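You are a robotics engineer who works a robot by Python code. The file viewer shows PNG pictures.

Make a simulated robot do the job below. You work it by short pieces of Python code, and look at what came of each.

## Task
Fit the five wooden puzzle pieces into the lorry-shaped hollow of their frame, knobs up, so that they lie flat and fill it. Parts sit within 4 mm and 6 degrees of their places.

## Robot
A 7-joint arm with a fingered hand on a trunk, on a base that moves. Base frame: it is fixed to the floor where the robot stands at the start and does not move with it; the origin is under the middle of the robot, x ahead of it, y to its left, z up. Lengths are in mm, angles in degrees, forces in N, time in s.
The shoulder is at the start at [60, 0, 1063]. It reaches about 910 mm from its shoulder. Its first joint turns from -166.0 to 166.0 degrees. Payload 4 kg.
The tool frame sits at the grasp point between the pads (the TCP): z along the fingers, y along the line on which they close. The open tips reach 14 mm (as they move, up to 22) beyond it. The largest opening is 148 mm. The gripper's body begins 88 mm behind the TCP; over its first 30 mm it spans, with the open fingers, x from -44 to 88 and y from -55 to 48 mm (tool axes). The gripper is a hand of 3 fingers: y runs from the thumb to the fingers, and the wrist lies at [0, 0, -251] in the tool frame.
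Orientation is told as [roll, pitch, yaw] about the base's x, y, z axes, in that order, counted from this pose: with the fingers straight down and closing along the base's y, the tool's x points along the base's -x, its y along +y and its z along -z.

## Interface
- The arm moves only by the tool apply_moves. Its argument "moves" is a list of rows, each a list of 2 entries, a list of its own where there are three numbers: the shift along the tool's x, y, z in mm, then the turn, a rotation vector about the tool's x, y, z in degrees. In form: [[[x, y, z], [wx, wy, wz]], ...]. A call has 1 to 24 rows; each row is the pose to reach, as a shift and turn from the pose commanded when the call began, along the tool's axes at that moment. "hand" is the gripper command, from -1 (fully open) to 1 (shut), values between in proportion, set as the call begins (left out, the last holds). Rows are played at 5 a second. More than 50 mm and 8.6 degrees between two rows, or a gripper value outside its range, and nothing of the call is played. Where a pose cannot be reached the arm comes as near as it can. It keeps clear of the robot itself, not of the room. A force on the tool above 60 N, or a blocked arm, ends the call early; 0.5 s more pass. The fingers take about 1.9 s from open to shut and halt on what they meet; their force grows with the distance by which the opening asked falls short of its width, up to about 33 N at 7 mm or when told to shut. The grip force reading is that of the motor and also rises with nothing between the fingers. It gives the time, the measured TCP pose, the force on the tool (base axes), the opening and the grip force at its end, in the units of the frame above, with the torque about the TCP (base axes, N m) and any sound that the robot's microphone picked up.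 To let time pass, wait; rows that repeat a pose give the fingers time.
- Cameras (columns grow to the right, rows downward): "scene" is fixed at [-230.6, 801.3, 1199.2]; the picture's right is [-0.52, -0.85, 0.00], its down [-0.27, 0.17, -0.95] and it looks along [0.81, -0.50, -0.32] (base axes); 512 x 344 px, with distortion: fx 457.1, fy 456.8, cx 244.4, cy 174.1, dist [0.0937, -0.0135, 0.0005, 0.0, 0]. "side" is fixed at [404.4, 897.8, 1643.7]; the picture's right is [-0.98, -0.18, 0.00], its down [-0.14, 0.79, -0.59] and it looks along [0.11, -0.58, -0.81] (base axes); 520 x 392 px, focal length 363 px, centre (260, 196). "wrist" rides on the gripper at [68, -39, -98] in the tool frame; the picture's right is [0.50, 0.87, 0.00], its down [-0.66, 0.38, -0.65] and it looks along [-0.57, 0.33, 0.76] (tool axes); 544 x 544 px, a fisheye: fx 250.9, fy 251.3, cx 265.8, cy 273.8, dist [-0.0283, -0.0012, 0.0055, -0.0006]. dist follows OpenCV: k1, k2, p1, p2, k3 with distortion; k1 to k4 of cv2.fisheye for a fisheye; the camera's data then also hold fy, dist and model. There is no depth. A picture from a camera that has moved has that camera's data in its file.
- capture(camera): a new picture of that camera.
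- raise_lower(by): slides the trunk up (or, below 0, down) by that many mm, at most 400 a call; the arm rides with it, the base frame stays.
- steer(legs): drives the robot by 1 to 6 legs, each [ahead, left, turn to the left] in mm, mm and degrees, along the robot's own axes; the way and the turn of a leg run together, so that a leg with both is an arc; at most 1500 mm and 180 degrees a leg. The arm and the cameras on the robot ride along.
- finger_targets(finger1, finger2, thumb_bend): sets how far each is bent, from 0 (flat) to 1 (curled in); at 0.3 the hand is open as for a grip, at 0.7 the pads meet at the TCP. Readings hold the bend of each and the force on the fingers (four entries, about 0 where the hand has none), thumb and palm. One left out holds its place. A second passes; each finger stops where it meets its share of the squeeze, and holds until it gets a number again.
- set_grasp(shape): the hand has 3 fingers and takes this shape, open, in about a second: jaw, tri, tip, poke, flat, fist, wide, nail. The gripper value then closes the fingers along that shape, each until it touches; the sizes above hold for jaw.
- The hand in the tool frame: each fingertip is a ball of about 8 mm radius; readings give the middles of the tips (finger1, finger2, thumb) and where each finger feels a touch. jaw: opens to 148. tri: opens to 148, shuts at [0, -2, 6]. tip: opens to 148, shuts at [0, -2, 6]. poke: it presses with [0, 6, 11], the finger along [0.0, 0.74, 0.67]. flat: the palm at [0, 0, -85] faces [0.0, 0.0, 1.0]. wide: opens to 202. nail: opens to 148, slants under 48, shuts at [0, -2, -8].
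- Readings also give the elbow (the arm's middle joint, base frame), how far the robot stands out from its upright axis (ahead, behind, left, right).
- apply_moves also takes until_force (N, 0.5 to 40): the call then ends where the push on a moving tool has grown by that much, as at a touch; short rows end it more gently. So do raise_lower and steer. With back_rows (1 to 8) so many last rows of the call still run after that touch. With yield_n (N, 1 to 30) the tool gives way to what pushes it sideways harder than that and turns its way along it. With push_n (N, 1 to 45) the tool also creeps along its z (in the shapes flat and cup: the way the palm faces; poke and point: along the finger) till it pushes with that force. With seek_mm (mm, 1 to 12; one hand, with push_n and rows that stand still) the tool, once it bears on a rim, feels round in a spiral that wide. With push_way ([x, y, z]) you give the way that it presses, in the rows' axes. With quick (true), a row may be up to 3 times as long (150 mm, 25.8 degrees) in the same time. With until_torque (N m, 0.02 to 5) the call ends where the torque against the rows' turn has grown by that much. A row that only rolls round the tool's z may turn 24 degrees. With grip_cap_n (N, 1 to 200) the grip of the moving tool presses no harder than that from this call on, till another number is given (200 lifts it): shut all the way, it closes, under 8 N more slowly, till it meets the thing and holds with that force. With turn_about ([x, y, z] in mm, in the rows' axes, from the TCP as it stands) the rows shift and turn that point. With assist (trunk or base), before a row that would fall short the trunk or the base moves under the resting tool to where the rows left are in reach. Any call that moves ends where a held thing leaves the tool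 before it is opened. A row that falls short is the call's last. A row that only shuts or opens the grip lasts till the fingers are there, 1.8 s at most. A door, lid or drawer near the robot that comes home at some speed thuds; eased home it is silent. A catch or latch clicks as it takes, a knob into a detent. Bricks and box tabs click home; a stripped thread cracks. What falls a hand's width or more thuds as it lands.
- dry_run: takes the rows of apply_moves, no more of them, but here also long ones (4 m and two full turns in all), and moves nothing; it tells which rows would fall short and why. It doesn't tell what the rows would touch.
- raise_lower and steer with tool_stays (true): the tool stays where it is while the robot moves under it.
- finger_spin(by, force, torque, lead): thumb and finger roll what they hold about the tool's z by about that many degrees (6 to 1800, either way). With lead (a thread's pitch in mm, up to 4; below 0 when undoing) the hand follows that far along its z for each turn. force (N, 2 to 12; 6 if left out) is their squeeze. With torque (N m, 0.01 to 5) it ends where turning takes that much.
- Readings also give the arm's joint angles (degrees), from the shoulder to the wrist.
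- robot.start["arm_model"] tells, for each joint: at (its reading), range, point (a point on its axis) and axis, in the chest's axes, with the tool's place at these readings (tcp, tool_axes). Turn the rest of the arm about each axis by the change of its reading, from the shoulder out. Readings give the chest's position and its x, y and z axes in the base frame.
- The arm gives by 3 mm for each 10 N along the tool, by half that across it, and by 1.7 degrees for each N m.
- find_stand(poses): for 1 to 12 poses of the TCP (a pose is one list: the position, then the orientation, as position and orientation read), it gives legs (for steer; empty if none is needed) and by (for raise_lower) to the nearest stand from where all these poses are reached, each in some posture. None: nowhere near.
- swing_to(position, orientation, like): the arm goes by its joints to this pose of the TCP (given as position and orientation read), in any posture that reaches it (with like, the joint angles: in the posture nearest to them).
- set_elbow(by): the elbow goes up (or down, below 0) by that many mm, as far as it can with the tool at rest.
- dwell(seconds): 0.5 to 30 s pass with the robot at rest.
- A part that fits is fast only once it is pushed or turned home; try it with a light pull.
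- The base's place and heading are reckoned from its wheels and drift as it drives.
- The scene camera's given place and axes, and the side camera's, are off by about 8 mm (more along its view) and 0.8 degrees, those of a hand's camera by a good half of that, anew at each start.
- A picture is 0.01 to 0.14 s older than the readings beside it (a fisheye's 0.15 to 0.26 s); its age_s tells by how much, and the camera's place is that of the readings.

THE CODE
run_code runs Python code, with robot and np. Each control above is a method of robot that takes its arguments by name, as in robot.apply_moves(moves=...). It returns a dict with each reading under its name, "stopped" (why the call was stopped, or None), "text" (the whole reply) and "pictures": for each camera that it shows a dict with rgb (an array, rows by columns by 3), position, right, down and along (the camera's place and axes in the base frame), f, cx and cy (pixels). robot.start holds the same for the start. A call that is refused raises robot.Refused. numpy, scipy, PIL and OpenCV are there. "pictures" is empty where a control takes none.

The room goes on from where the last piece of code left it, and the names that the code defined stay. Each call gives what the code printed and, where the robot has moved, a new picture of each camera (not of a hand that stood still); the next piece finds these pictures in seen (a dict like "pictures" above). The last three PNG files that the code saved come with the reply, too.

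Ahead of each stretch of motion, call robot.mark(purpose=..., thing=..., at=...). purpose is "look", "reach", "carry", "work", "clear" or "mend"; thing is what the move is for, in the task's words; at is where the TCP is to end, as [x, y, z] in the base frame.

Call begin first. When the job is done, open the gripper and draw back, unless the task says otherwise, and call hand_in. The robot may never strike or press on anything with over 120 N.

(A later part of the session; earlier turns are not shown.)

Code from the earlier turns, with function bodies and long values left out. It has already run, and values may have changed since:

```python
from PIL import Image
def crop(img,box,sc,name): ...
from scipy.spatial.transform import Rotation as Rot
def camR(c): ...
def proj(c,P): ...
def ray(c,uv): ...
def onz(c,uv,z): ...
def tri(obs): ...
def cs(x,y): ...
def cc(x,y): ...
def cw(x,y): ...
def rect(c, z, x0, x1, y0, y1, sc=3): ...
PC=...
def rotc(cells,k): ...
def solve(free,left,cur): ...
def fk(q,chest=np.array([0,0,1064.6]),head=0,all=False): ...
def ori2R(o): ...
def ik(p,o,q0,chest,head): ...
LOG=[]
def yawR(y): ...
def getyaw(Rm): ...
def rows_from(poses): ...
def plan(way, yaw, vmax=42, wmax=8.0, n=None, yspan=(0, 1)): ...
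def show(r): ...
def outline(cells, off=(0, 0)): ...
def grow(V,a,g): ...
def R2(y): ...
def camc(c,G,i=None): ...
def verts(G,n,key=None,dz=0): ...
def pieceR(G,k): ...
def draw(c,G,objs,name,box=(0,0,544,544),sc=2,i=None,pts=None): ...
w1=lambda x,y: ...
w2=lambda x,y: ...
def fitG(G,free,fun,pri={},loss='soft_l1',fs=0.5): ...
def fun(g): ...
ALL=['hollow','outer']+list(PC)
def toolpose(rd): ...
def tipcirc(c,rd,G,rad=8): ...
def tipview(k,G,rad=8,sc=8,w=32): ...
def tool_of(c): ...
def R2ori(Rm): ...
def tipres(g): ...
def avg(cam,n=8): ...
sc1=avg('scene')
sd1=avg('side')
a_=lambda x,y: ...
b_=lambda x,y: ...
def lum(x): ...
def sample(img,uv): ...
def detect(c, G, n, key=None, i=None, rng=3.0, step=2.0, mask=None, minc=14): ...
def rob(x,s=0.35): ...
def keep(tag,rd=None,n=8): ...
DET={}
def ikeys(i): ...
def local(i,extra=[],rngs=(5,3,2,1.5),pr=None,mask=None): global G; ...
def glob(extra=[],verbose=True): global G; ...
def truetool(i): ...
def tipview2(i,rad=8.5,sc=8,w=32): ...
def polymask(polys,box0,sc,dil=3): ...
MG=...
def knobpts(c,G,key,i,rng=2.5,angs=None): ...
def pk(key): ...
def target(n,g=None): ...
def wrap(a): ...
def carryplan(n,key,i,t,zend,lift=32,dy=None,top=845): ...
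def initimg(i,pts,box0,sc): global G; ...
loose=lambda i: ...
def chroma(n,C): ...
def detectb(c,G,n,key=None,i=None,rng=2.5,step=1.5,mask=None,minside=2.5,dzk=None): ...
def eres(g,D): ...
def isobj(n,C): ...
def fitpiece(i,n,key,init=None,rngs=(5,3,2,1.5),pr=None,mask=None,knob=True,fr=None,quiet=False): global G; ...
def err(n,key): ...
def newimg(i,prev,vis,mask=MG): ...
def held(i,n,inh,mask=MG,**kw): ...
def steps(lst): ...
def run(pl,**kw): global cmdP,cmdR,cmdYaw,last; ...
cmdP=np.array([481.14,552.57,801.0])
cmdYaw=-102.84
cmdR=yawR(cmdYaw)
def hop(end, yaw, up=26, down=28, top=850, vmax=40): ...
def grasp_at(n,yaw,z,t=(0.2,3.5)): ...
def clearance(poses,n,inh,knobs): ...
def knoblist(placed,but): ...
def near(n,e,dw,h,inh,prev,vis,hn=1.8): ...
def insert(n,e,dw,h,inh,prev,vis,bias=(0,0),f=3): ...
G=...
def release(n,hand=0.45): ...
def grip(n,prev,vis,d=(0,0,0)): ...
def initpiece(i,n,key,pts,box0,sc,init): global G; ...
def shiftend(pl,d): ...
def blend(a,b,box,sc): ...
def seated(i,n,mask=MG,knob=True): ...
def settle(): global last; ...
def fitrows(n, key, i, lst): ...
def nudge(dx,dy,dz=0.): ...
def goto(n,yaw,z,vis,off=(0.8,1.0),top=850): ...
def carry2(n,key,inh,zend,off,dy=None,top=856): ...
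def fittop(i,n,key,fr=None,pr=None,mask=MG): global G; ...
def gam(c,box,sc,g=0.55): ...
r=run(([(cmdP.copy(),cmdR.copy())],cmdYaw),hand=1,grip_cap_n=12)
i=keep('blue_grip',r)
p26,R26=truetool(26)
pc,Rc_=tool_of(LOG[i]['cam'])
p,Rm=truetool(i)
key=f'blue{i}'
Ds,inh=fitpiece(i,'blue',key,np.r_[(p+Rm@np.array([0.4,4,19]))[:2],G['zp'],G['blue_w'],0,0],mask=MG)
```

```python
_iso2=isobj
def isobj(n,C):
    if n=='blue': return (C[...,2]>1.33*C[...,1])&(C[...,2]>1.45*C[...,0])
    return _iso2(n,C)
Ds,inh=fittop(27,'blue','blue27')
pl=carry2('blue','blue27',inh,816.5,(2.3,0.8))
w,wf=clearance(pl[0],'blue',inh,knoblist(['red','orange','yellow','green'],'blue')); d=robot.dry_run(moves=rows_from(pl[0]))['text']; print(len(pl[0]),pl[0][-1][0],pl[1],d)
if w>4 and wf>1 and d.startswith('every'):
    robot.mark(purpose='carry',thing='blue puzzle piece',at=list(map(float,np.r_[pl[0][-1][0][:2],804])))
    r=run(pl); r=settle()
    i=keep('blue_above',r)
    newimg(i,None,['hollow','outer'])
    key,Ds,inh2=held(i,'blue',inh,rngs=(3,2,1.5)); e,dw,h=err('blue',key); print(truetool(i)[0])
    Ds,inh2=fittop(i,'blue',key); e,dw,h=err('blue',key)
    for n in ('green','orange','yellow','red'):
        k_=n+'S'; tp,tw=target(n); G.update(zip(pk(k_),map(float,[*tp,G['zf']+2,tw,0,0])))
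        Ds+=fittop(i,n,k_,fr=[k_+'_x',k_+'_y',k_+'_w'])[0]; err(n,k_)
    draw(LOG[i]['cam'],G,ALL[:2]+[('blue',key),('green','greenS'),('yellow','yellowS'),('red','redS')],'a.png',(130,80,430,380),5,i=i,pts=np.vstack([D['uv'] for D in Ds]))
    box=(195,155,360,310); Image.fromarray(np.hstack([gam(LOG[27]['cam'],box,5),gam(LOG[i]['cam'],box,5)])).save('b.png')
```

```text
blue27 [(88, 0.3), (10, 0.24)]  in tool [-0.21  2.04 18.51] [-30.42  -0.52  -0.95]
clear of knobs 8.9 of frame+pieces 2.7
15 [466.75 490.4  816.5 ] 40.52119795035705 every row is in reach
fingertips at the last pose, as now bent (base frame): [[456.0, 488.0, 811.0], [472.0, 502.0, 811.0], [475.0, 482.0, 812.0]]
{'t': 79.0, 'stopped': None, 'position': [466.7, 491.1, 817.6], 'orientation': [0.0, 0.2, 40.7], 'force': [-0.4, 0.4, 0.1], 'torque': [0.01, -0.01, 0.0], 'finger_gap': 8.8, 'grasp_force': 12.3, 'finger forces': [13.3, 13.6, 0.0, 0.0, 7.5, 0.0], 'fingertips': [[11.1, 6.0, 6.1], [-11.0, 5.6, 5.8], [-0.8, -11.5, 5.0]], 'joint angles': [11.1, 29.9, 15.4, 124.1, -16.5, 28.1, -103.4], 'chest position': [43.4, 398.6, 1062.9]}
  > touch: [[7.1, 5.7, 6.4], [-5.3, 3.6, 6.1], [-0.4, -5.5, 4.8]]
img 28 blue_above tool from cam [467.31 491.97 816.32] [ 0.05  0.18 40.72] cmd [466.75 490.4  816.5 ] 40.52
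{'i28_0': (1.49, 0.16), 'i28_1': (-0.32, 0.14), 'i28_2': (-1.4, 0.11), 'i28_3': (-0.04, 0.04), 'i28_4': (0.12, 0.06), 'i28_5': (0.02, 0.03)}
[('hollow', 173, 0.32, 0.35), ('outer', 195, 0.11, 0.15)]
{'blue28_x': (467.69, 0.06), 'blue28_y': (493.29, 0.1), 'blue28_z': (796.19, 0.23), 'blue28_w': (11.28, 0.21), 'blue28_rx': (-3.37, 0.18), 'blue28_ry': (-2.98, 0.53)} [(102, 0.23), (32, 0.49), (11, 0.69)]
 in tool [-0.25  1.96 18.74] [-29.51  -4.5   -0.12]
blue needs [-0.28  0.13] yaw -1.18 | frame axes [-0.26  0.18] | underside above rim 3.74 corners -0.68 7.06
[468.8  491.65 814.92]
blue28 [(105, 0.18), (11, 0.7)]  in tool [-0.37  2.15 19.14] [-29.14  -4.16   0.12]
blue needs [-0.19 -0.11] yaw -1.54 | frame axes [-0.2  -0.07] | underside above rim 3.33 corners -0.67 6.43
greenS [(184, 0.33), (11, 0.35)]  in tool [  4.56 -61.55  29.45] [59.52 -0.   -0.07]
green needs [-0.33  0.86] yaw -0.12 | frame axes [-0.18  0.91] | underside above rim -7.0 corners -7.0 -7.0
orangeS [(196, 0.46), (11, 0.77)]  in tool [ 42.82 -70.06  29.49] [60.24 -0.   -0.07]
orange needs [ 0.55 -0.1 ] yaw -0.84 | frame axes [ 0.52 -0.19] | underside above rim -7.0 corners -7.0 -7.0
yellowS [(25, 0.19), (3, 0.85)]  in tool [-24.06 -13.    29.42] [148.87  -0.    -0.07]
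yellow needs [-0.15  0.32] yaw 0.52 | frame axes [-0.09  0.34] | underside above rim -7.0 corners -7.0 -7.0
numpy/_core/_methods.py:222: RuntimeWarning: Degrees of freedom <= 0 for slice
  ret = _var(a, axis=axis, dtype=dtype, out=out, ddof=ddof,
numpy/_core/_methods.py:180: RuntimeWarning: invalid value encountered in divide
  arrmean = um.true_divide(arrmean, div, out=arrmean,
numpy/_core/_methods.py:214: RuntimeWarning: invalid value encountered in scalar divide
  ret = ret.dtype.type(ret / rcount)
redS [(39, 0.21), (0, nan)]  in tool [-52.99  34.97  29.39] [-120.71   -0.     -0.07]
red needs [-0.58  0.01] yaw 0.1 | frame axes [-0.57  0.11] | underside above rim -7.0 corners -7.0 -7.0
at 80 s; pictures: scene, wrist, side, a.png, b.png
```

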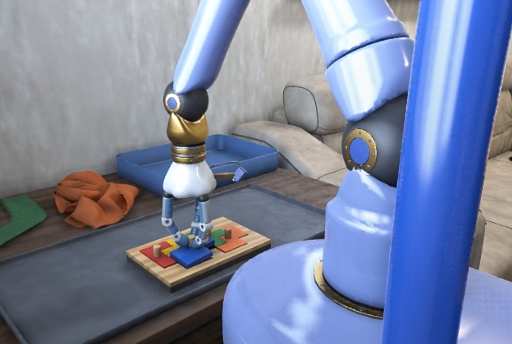

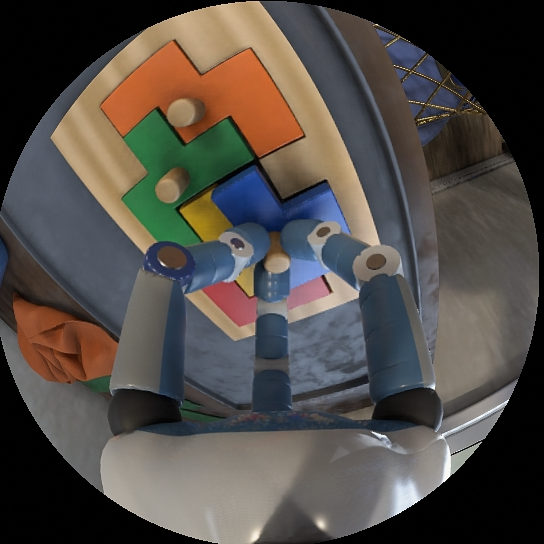

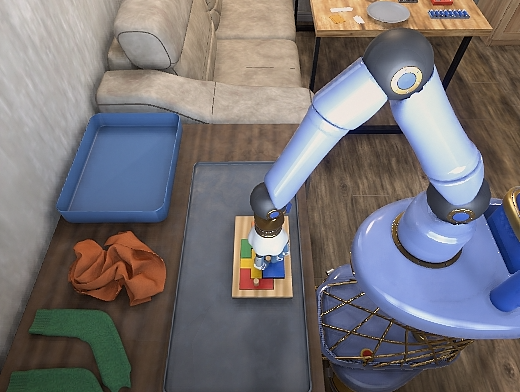

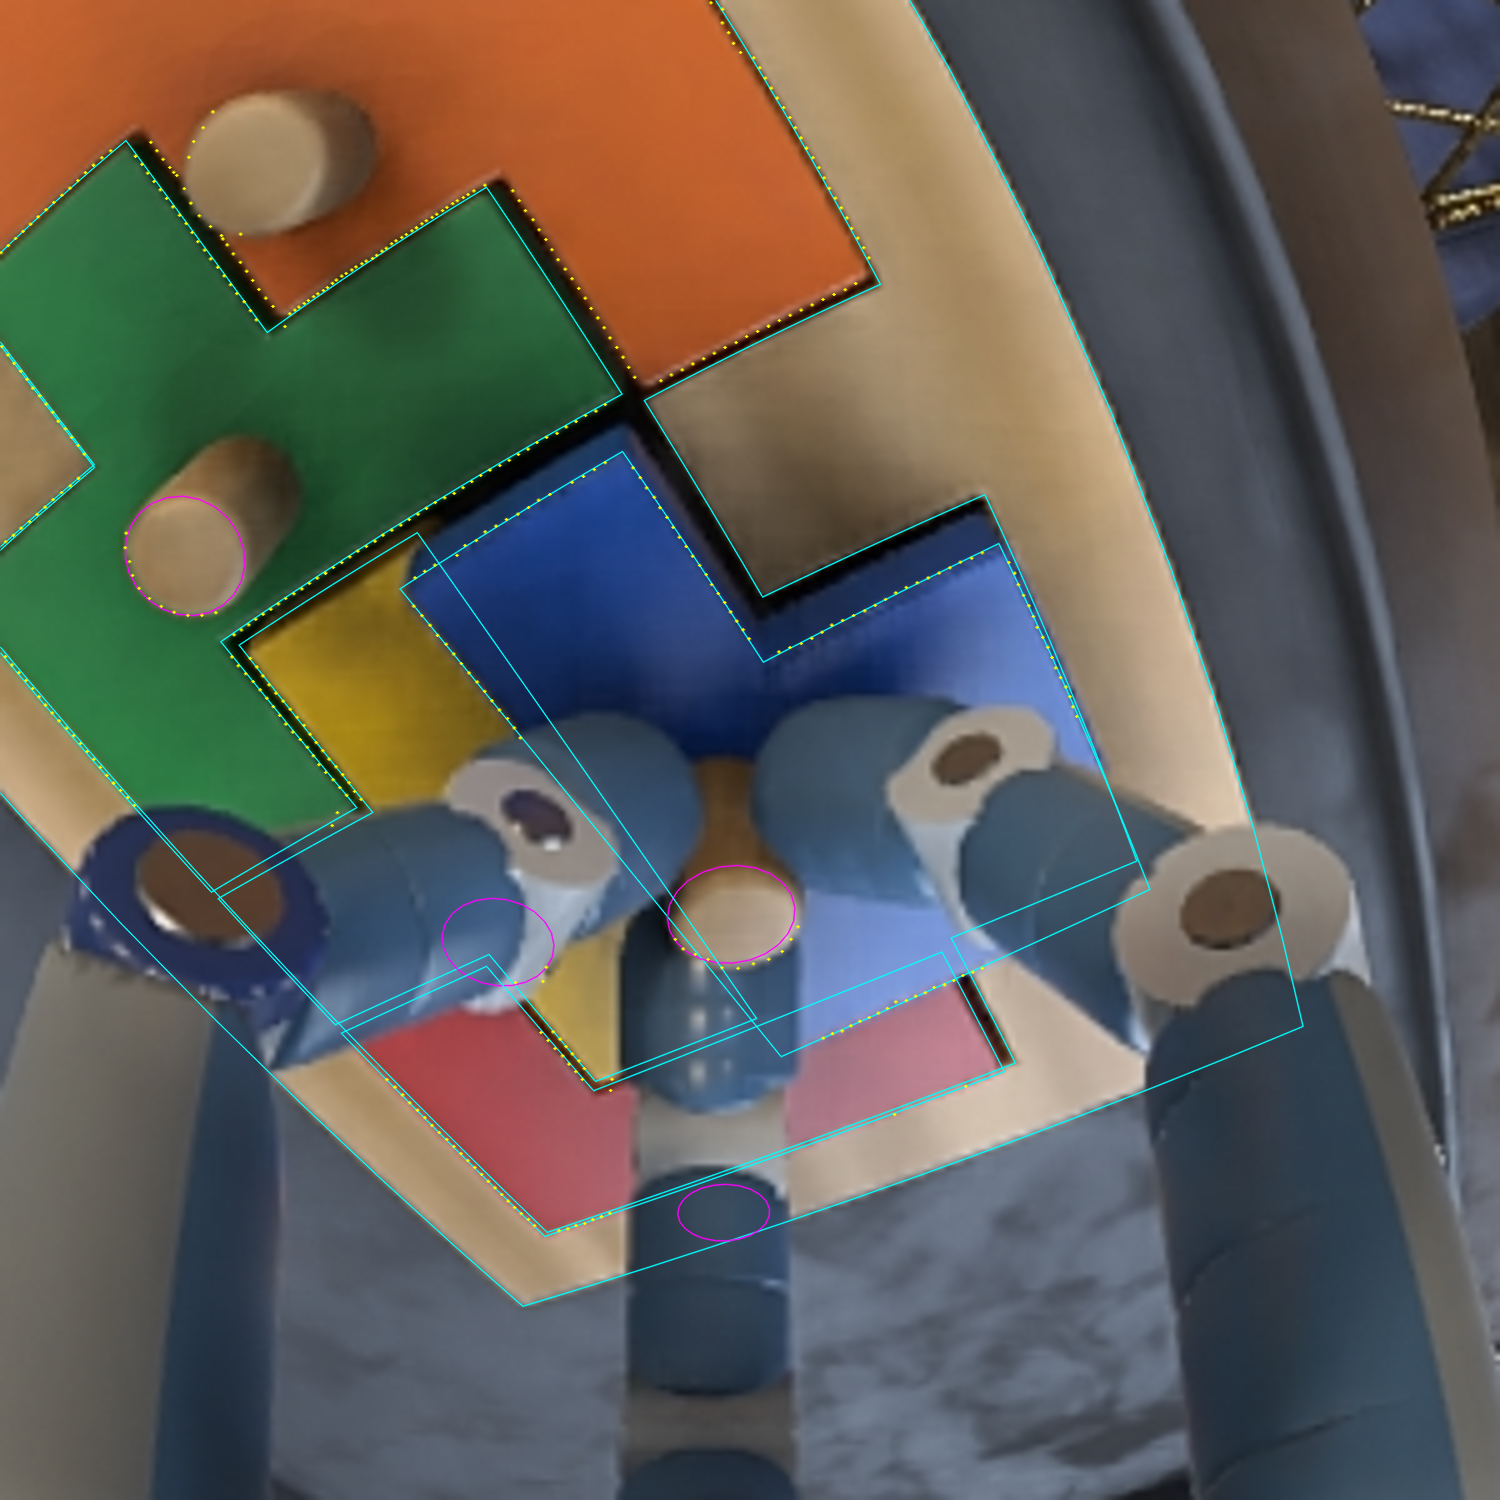

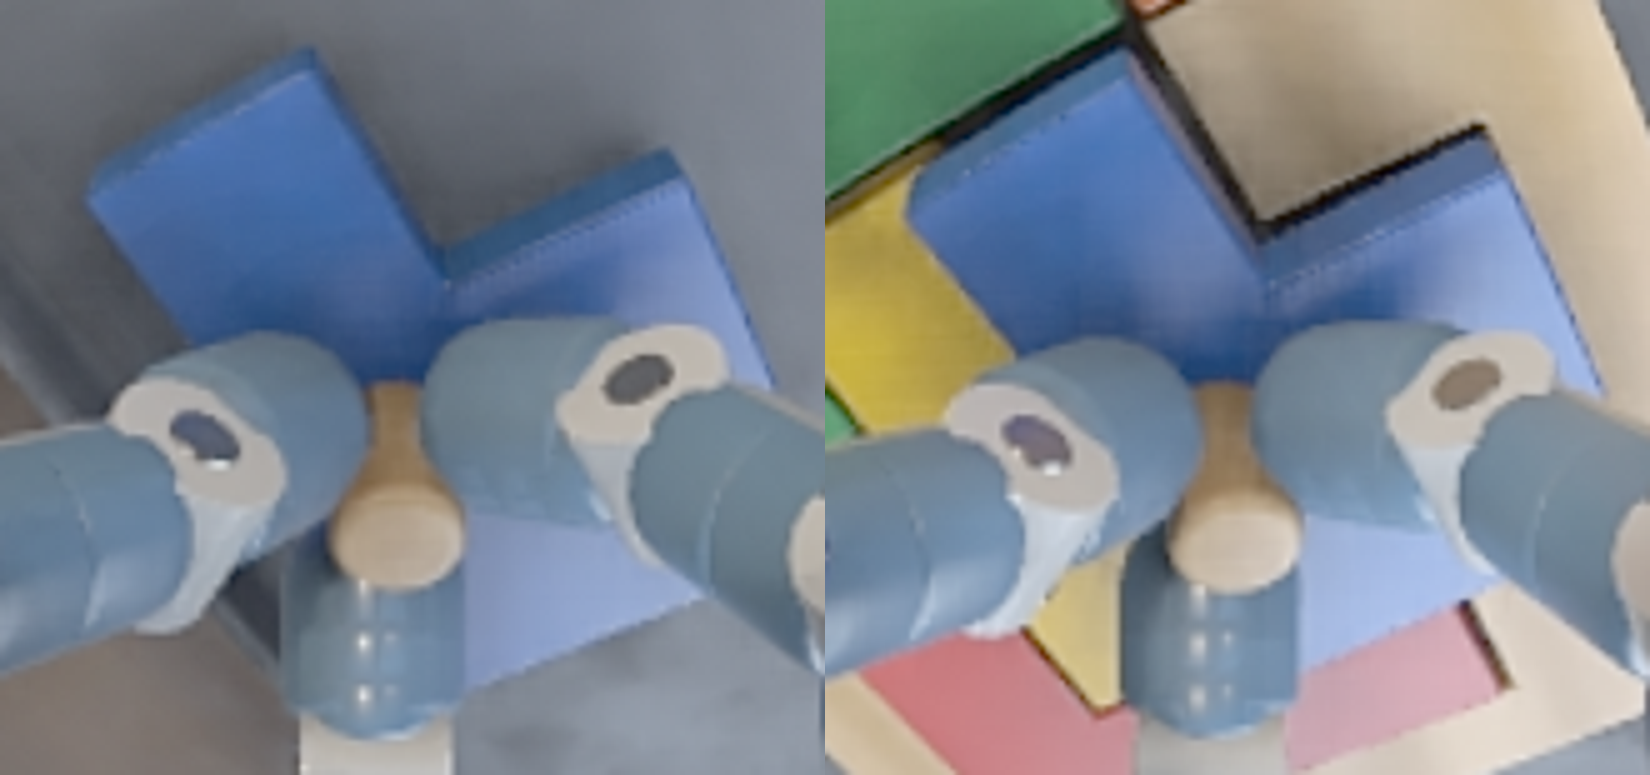

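```python
Ds,inh2=fitpiece(28,'blue','blue28',mask=MG,rngs=(1.5,)); err('blue','blue28')
pl=fitrows('blue','blue28',28,[(.3,0,0,3.8),(.7,0,0,3.7),(1,0,0,3.5)])
r=run(pl); r=settle()
i=keep('blue_level',r); newimg(i,28,['hollow','outer'])
key,Ds,inh3=held(i,'blue',inh2,rngs=(3,2,1.5)); e,dw,h=err('blue',key); print(truetool(i)[0],R2ori(truetool(i)[1]))
draw(LOG[i]['cam'],G,ALL[:2]+[('blue',key)],'a.png',(170,130,400,350),6,i=i,pts=np.vstack([D['uv'] for D in Ds]))
crop(avg('scene')['rgb'],(115,195,285,300),8,'b.png')
```

```text
{'blue28_x': (467.7, 0.06), 'blue28_y': (493.31, 0.1), 'blue28_z': (796.14, 0.22), 'blue28_w': (11.31, 0.21), 'blue28_rx': (-3.36, 0.18), 'blue28_ry': (-2.87, 0.51)} [(105, 0.22), (32, 0.49), (11, 0.71)]
 in tool [-0.27  1.97 18.78] [-29.48  -4.42  -0.05]
blue needs [-0.28  0.11] yaw -1.21 | frame axes [-0.25  0.16] | underside above rim 3.69 corners -0.63 6.97
{'t': 80.4, 'stopped': None, 'position': [468.3, 489.6, 816.0], 'orientation': [4.3, 0.1, 39.5], 'force': [0.3, 0.2, 0.1], 'torque': [0.0, 0.0, 0.0], 'finger_gap': 9.8, 'grasp_force': 11.6, 'finger forces': [13.2, 13.4, 0.1, 0.0, 6.5, 0.0], 'fingertips': [[11.1, 6.0, 6.1], [-11.0, 5.6, 5.8], [-0.8, -11.5, 5.0]], 'joint angles': [15.6, 31.3, 17.8, 122.2, -11.1, 30.4, -109.6], 'chest position': [43.4, 398.6, 1063.0]}
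  > touch: [[7.4, 5.0, 5.8], [-6.9, 4.5, 6.1], [-0.3, -5.5, 4.5]]
img 29 blue_level tool from cam [468.11 491.15 815.1 ] [ 4.25  0.06 39.38] cmd [467.8  488.85 816.13] 39.4
{'i29_0': (1.43, 0.17), 'i29_1': (-1.06, 0.12), 'i29_2': (-0.7, 0.1), 'i29_3': (-0.01, 0.04), 'i29_4': (0.15, 0.07), 'i29_5': (-0.07, 0.03)}
[('hollow', 164, 0.36, 0.37), ('outer', 189, 0.11, 0.16)]
{'blue29_x': (467.56, 0.07), 'blue29_y': (492.34, 0.12), 'blue29_z': (796.76, 0.21), 'blue29_w': (9.31, 0.23), 'blue29_rx': (-0.46, 0.17), 'blue29_ry': (-1.87, 0.45)} [(85, 0.5), (30, 0.31), (11, 0.58)]
 in tool [ 0.11  1.71 17.82] [-30.05  -5.71  -1.1 ]
blue needs [0.02 0.62] yaw 0.79 | frame axes [0.13 0.61] | underside above rim 4.29 corners 2.47 5.25
[469.54 490.08 814.4 ] [ 4.16 -0.06 39.44]
at 81 s; pictures: scene, wrist, side, a.png, b.png
```

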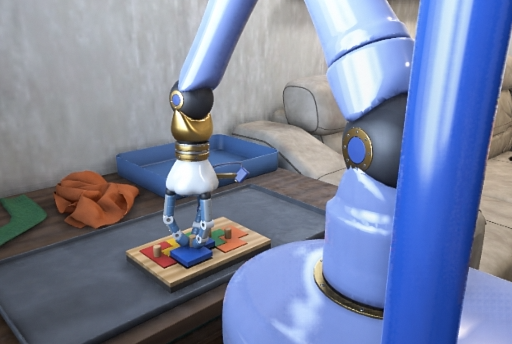

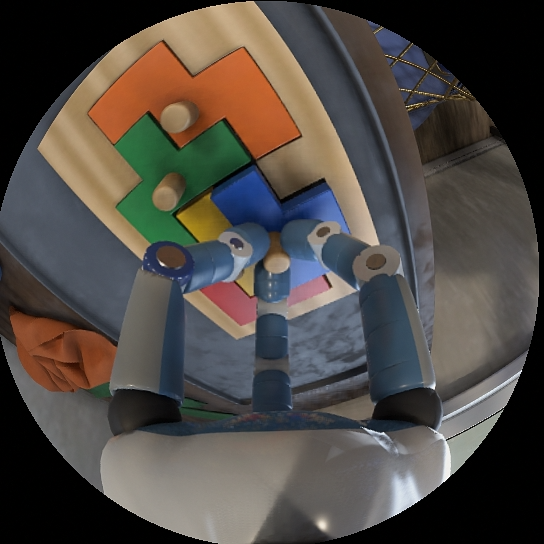

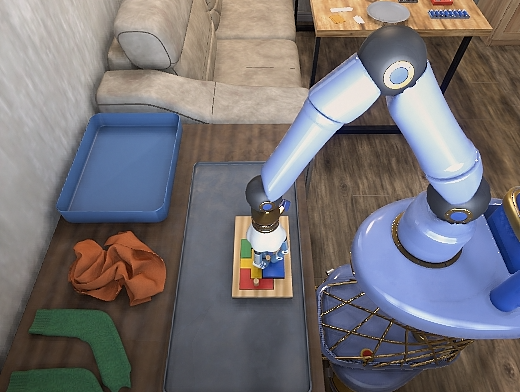

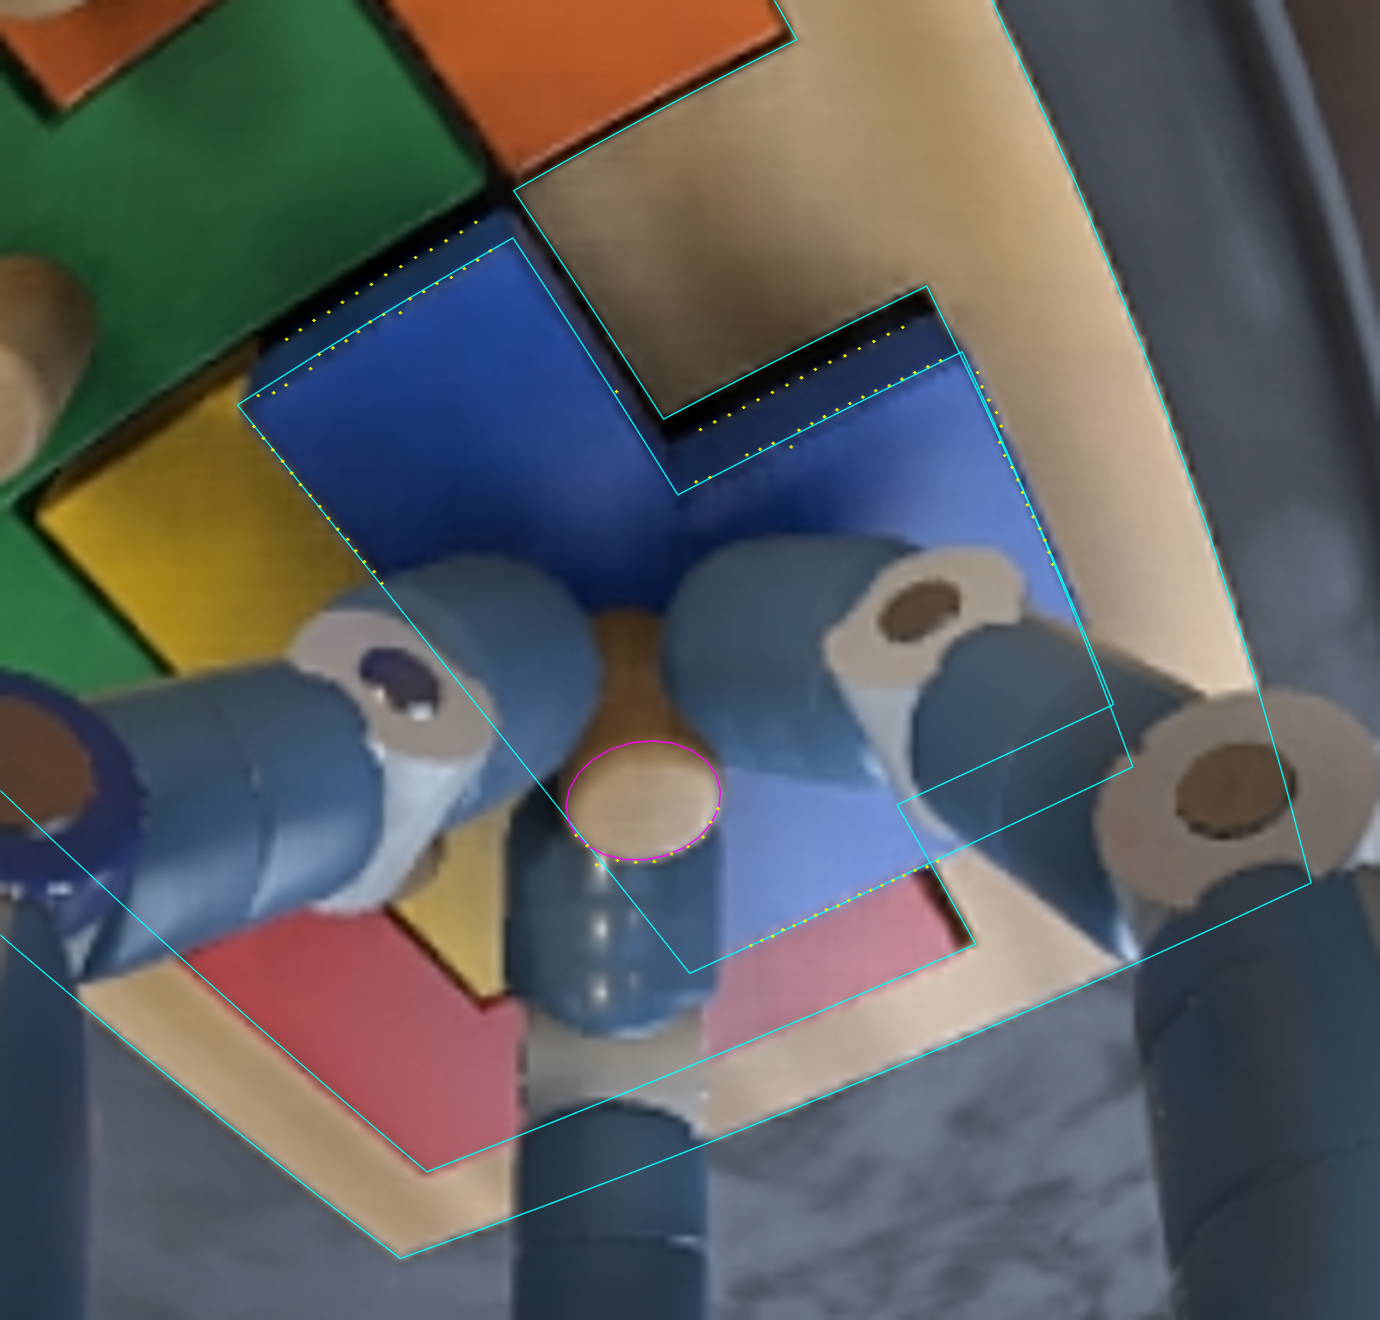

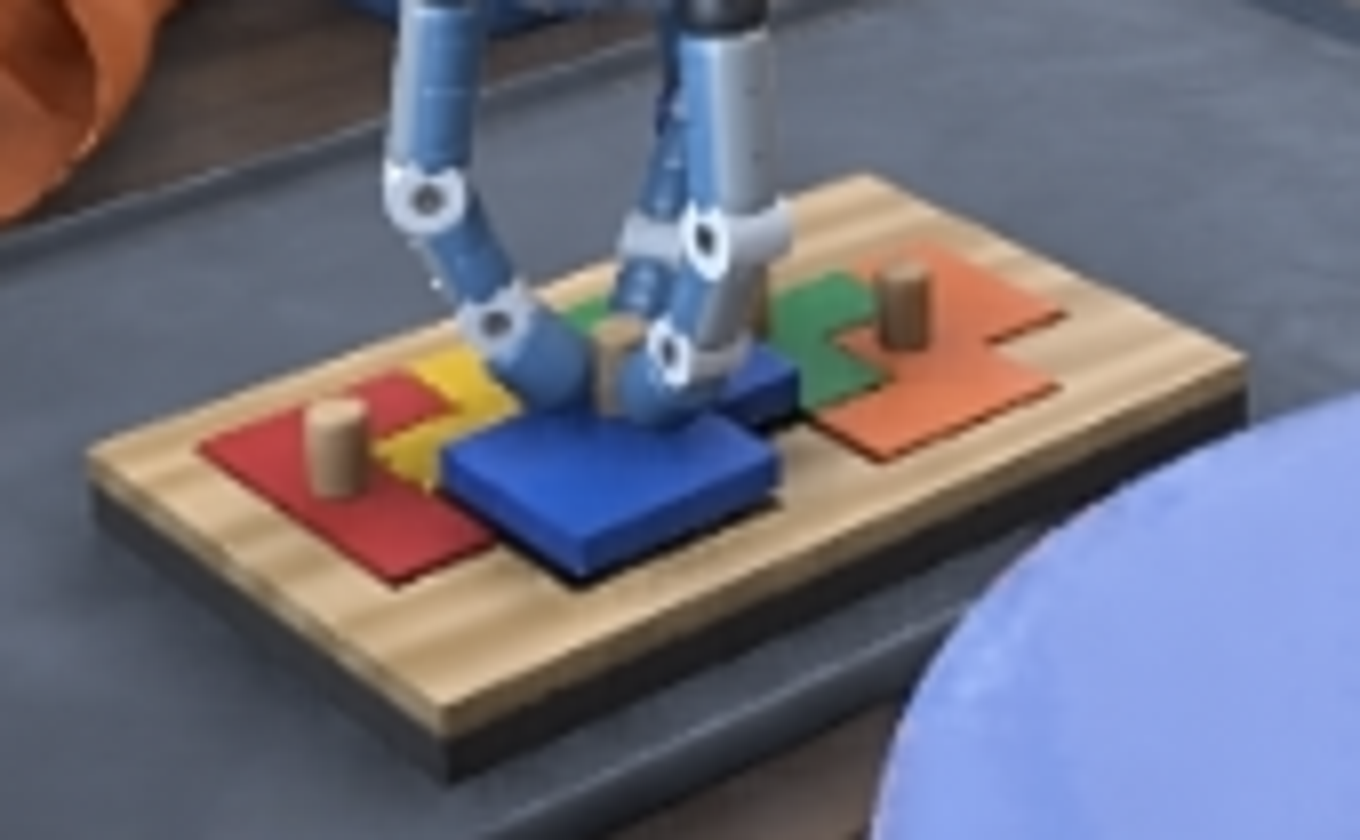

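```python
Rf=R2(G['fw']); Rz=lambda a:Rot.from_euler('z',a,degrees=True).as_matrix()
zs=[-.6,-1.6,-2.8,-4,-5.3,-6.8,-8.3,-9.6,-10.7,-11.7,-12.7,-13.7,-14.5]
poses=[(cmdP+np.r_[Rf@np.array([0,.3])*min(1,(j+1)/2),z],Rz(.4*min(1,(j+1)/2))@cmdR) for j,z in enumerate(zs)]
r=run((poses,cmdYaw+.4),until_force=3)
i=keep('blue_in',r); newimg(i,29,['hollow','outer'])
key=f'blue{i}'; p,Rm=truetool(i); G.update(zip(pk(key),map(float,np.r_[p+Rm@inh3[0],Rot.from_matrix(Rm@inh3[1]).as_euler('zxy',degrees=True)])))
Ds,inh4=fittop(i,'blue',key); e,dw,h=err('blue',key); print(p)
crop(LOG[i]['cam']['rgb'],(150,110,400,360),5,'a.png')
crop(avg('scene')['rgb'],(115,195,285,300),8,'b.png')
```

```text
{'t': 84.1, 'stopped': "stopped in row 13: the force on the tool changed by as much as was asked; the commanded pose now lies on the row's line, as far along as the tool got", 'position': [468.2, 490.4, 804.3], 'orientation': [4.4, 0.2, 39.9], 'force': [-0.4, -0.3, 1.0], 'torque': [0.0, -0.01, -0.03], 'finger_gap': 10.0, 'grasp_force': 12.1, 'finger forces': [13.8, 13.8, 0.0, 0.0, 6.2, 0.1], 'fingertips': [[11.1, 6.0, 6.1], [-11.0, 5.6, 5.8], [-0.8, -11.5, 5.0]], 'joint angles': [15.1, 33.2, 17.2, 122.1, -12.0, 28.7, -109.3], 'chest position': [43.4, 398.6, 1063.0]}
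  > touch: [[6.1, 5.3, 5.7], [-6.4, 3.7, 6.0], [0.2, -4.7, 4.7]]
  > stopped in row 13: the force on the tool changed by as much as was asked; the commanded pose now lies on the row's line, as far along as the tool got
img 30 blue_in tool from cam [468.34 489.59 803.14] [ 4.27  0.12 39.86] cmd [467.75 489.15 804.3 ] 39.8
{'i30_0': (1.46, 0.15), 'i30_1': (0.94, 0.1), 'i30_2': (-0.7, 0.09), 'i30_3': (0.0, 0.04), 'i30_4': (0.15, 0.06), 'i30_5': (-0.07, 0.03)}
[('hollow', 177, 0.38, 0.39), ('outer', 157, 0.11, 0.13)]
blue30 [(89, 0.28), (11, 0.3)]  in tool [-0.26  2.26 18.21] [-29.8   -4.33  -0.78]
blue needs [ 0.07 -0.61] yaw 0.03 | frame axes [-0.03 -0.62] | underside above rim -8.03 corners -8.63 -7.67
[469.79 490.54 802.44]
at 84 s; pictures: scene, wrist, side, a.png, b.png
```

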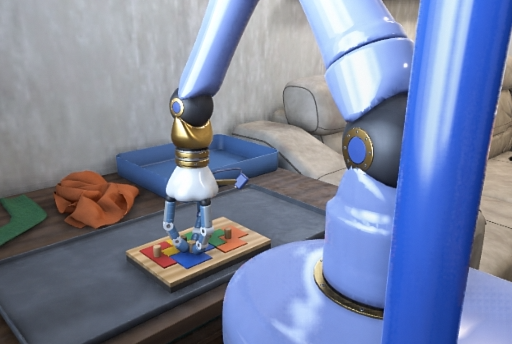

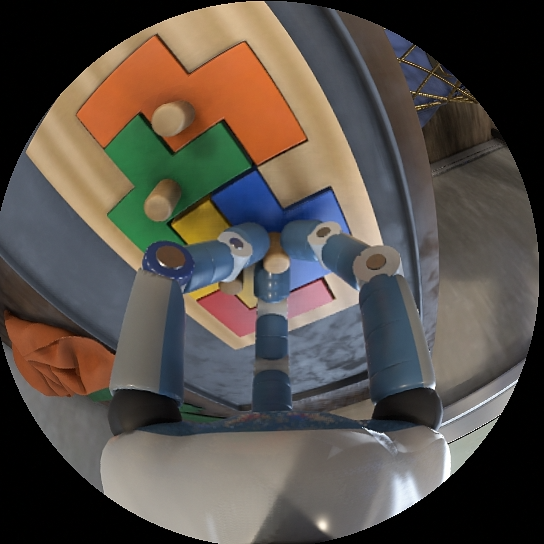

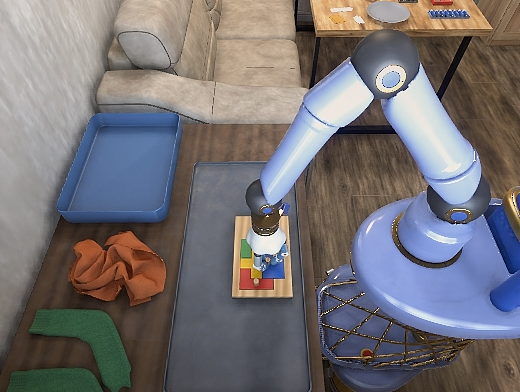

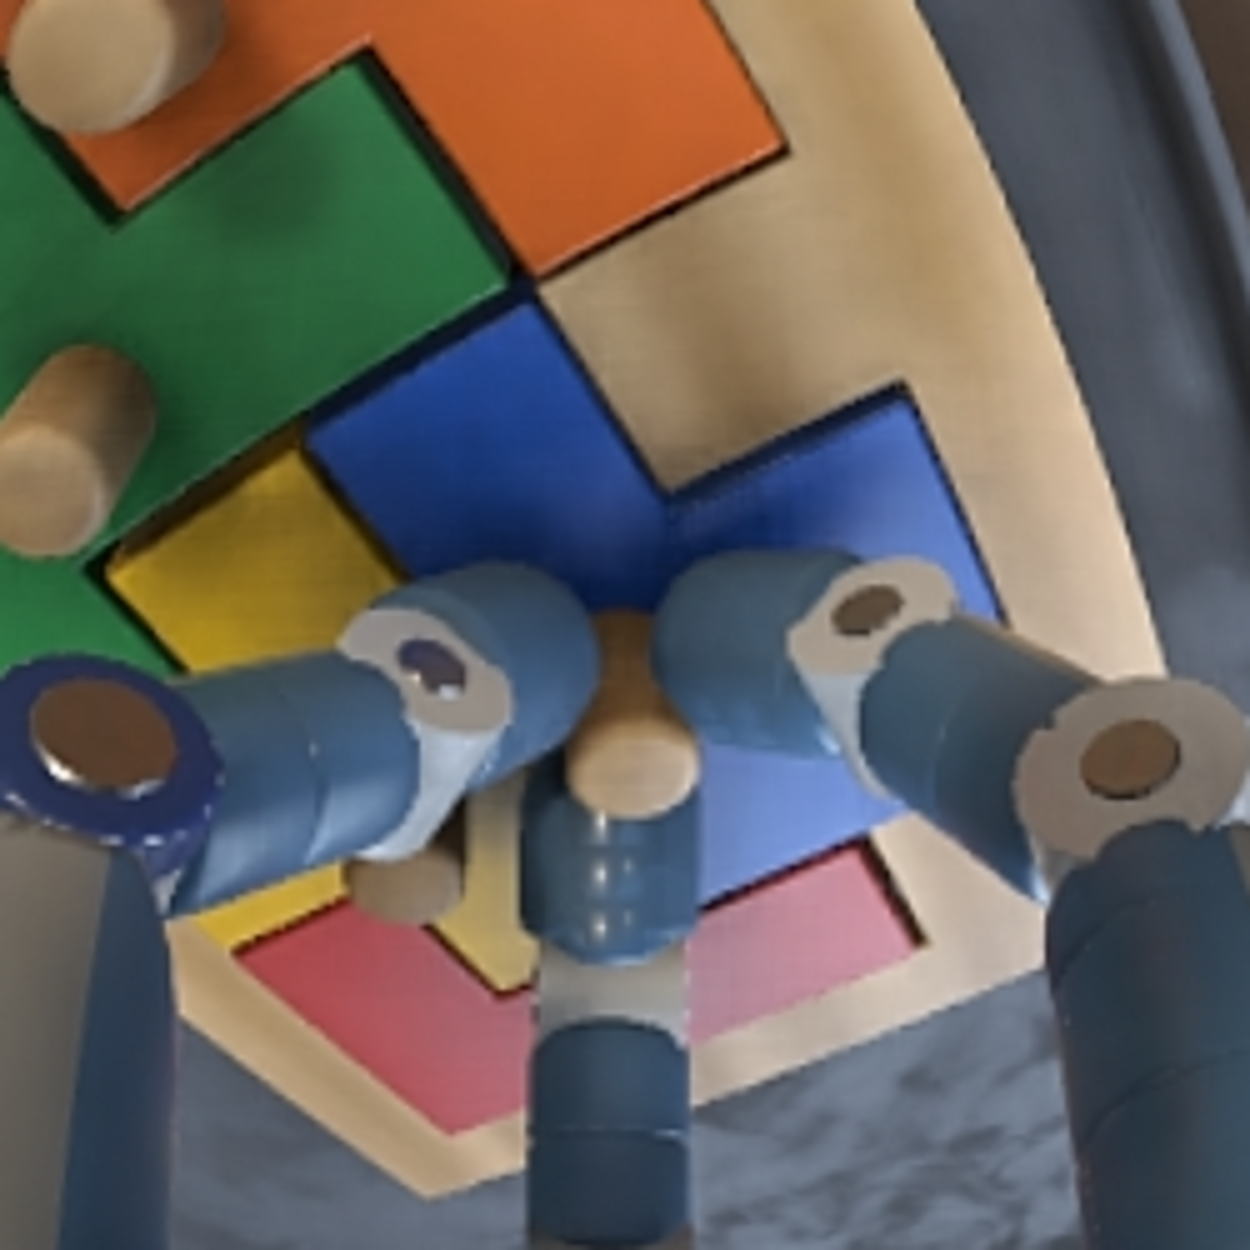

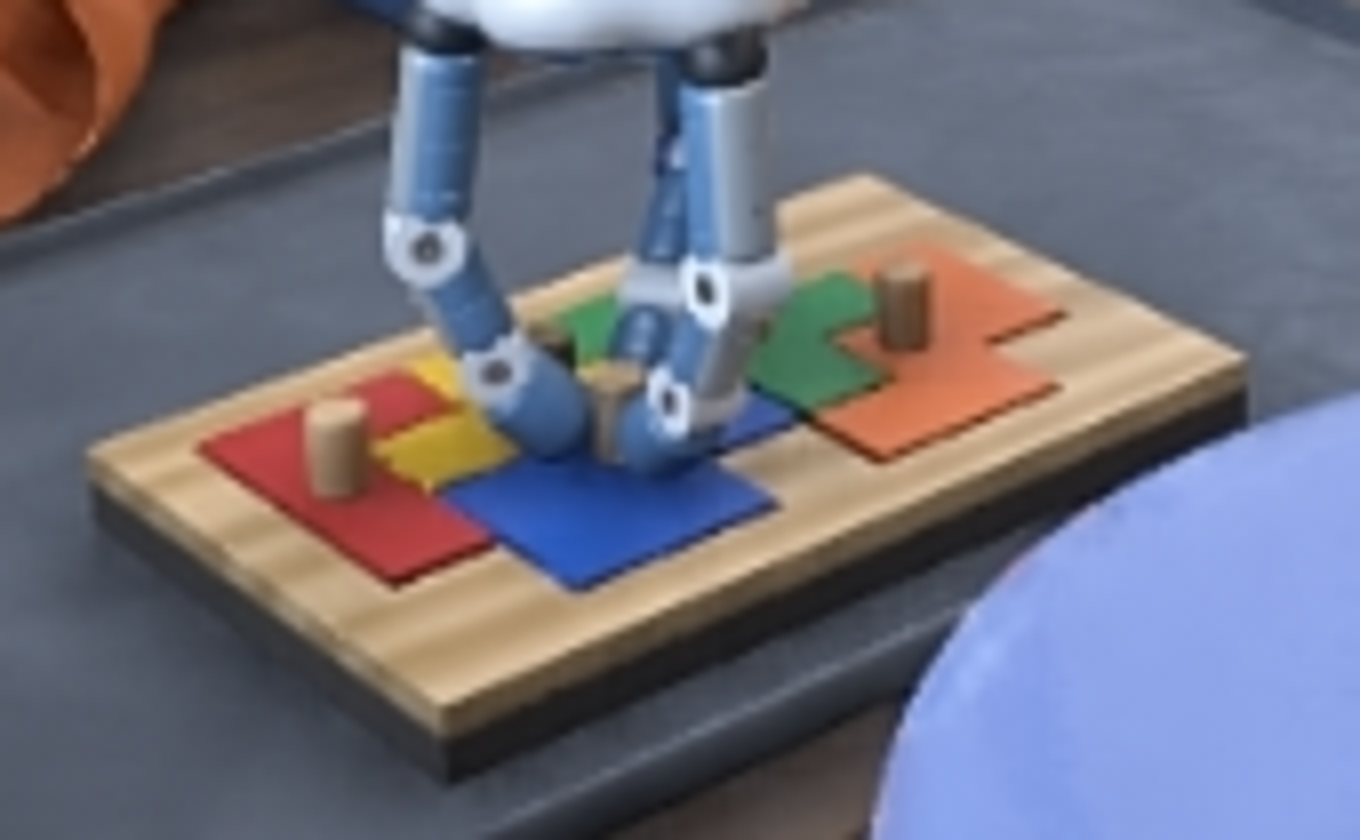

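```python
release('blue',hand=0.58)
robot.mark(purpose='clear',thing='blue puzzle piece',at=[430,470,980])
r=run(([(cmdP+[0,0,z],cmdR.copy()) for z in (8,24,48)],cmdYaw))
r=run(plan([cmdP+[0,0,60],[430,470,980]],25,vmax=38),hand=-1); r=settle()
i=keep('final',r); newimg(i,None,['hollow','outer'],mask=None)
Ds=[]
for n in PC:
    k_=n+'S'; tp,tw=target(n); G.update(zip(pk(k_),map(float,[*tp,G['zf']+2,tw,0,0])))
    Ds+=fittop(i,n,k_,fr=[k_+'_x',k_+'_y',k_+'_w'],mask=None)[0]; err(n,k_)
crop(LOG[i]['cam']['rgb'],(120,60,420,330),5,'a.png')
scF=avg('scene'); sdF=avg('side')
crop(scF['rgb'],(115,195,285,300),8,'b.png')
Image.fromarray(np.vstack([blend(sc1,scF,(0,130,350,344),3)[:, :1040],blend(sd1,sdF,(0,100,347,392),3)[:, :1040]])).save('c.png')
```

```text
{'t': 85.6, 'stopped': None, 'position': [468.0, 490.6, 804.6], 'orientation': [4.3, 0.2, 39.9], 'force': [-1.7, 1.2, 3.1], 'torque': [-0.05, 0.0, -0.01], 'finger_gap': 30.3, 'grasp_force': 0.0, 'finger forces': [0.0, 0.0, 0.0, 0.0, 2.5, 0.0], 'fingertips': [[21.2, 11.8, 5.3], [-21.2, 12.4, 6.2], [0.7, -22.0, 4.8]], 'joint angles': [15.0, 33.1, 17.2, 122.1, -12.0, 28.7, -109.2], 'chest position': [43.3, 398.7, 1063.0]}
  > mean force: [-0.2, 0.04, 1.1]
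  > touch: [-, -, [-0.4, -23.9, 15.5]]
{'t': 86.7, 'stopped': None, 'position': [466.8, 489.7, 854.1], 'orientation': [4.1, 0.2, 39.8], 'force': [0.8, -0.2, 0.2], 'torque': [0.0, 0.01, 0.04], 'finger_gap': 29.8, 'grasp_force': 0.0, 'finger forces': [0.0, 0.1, 0.0, 0.0, 0.1, 0.1], 'fingertips': [[21.2, 11.8, 5.3], [-21.2, 12.4, 6.2], [0.2, -24.2, 5.5]], 'joint angles': [18.0, 26.0, 20.6, 122.0, -9.1, 35.9, -111.4], 'chest position': [43.6, 398.7, 1063.0]}
{'t': 88.1, 'stopped': None, 'position': [429.9, 470.4, 980.4], 'orientation': [0.0, -0.2, 24.9], 'force': [-0.1, -0.9, -0.2], 'torque': [-0.03, -0.01, -0.01], 'finger_gap': 138.4, 'grasp_force': 0.0, 'finger forces': [0.0, 0.0, 0.0, 0.1, 0.0, 0.1], 'fingertips': [[71.7, 41.1, 6.0], [-70.1, 39.9, 5.9], [0.3, -81.4, 6.0]], 'joint angles': [20.0, 2.6, 20.7, 124.6, -1.1, 52.8, -103.5], 'chest position': [43.5, 398.7, 1063.0]}
img 31 final tool from cam [429.44 470.2  979.04] [ 0.09 -0.07 25.21] cmd [430. 470. 980.] 25
{'i31_0': (1.55, 0.53), 'i31_1': (0.76, 0.66), 'i31_2': (0.28, 0.33), 'i31_3': (0.02, 0.11), 'i31_4': (-0.01, 0.1), 'i31_5': (-0.04, 0.06)}
[('hollow', 78, 0.04, 0.12), ('outer', 166, 0.0, 0.1)]
yellowS [(33, 0.11), (6, 1.04)]  in tool [-69.81  -3.6  193.9 ] [165.44  -0.08   0.04]
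yellow needs [-0.33  0.01] yaw -0.59 | frame axes [-0.32  0.07] | underside above rim -7.0 corners -7.0 -7.0
greenS [(67, 0.2), (11, 0.22)]  in tool [-55.03 -58.32 193.81] [74.96 -0.08  0.04]
green needs [-0.53  0.88] yaw -0.11 | frame axes [-0.36  0.96] | underside above rim -7.0 corners -7.0 -7.0
redS [(35, 0.11), (11, 0.3)]  in tool [-84.45  50.41 193.98] [-105.22   -0.08    0.04]
red needs [-0.32 -0.16] yaw 0.07 | frame axes [-0.35 -0.1 ] | underside above rim -7.0 corners -7.0 -7.0
blueS [(40, 0.17), (11, 0.61)]  in tool [-44.29   3.63 193.89] [-14.51  -0.08   0.04]
blue needs [-1.63 -0.54] yaw -0.64 | frame axes [-1.7  -0.24] | underside above rim -7.0 corners -7.0 -7.0
orangeS [(63, 0.24), (11, 0.47)]  in tool [-20.48 -77.58 193.76] [75.21 -0.08  0.04]
orange needs [-0.07  0.69] yaw -0.36 | frame axes [0.05 0.69] | underside above rim -7.0 corners -7.0 -7.0
at 89 s; pictures: scene, wrist, side, a.png, b.png, c.png
```

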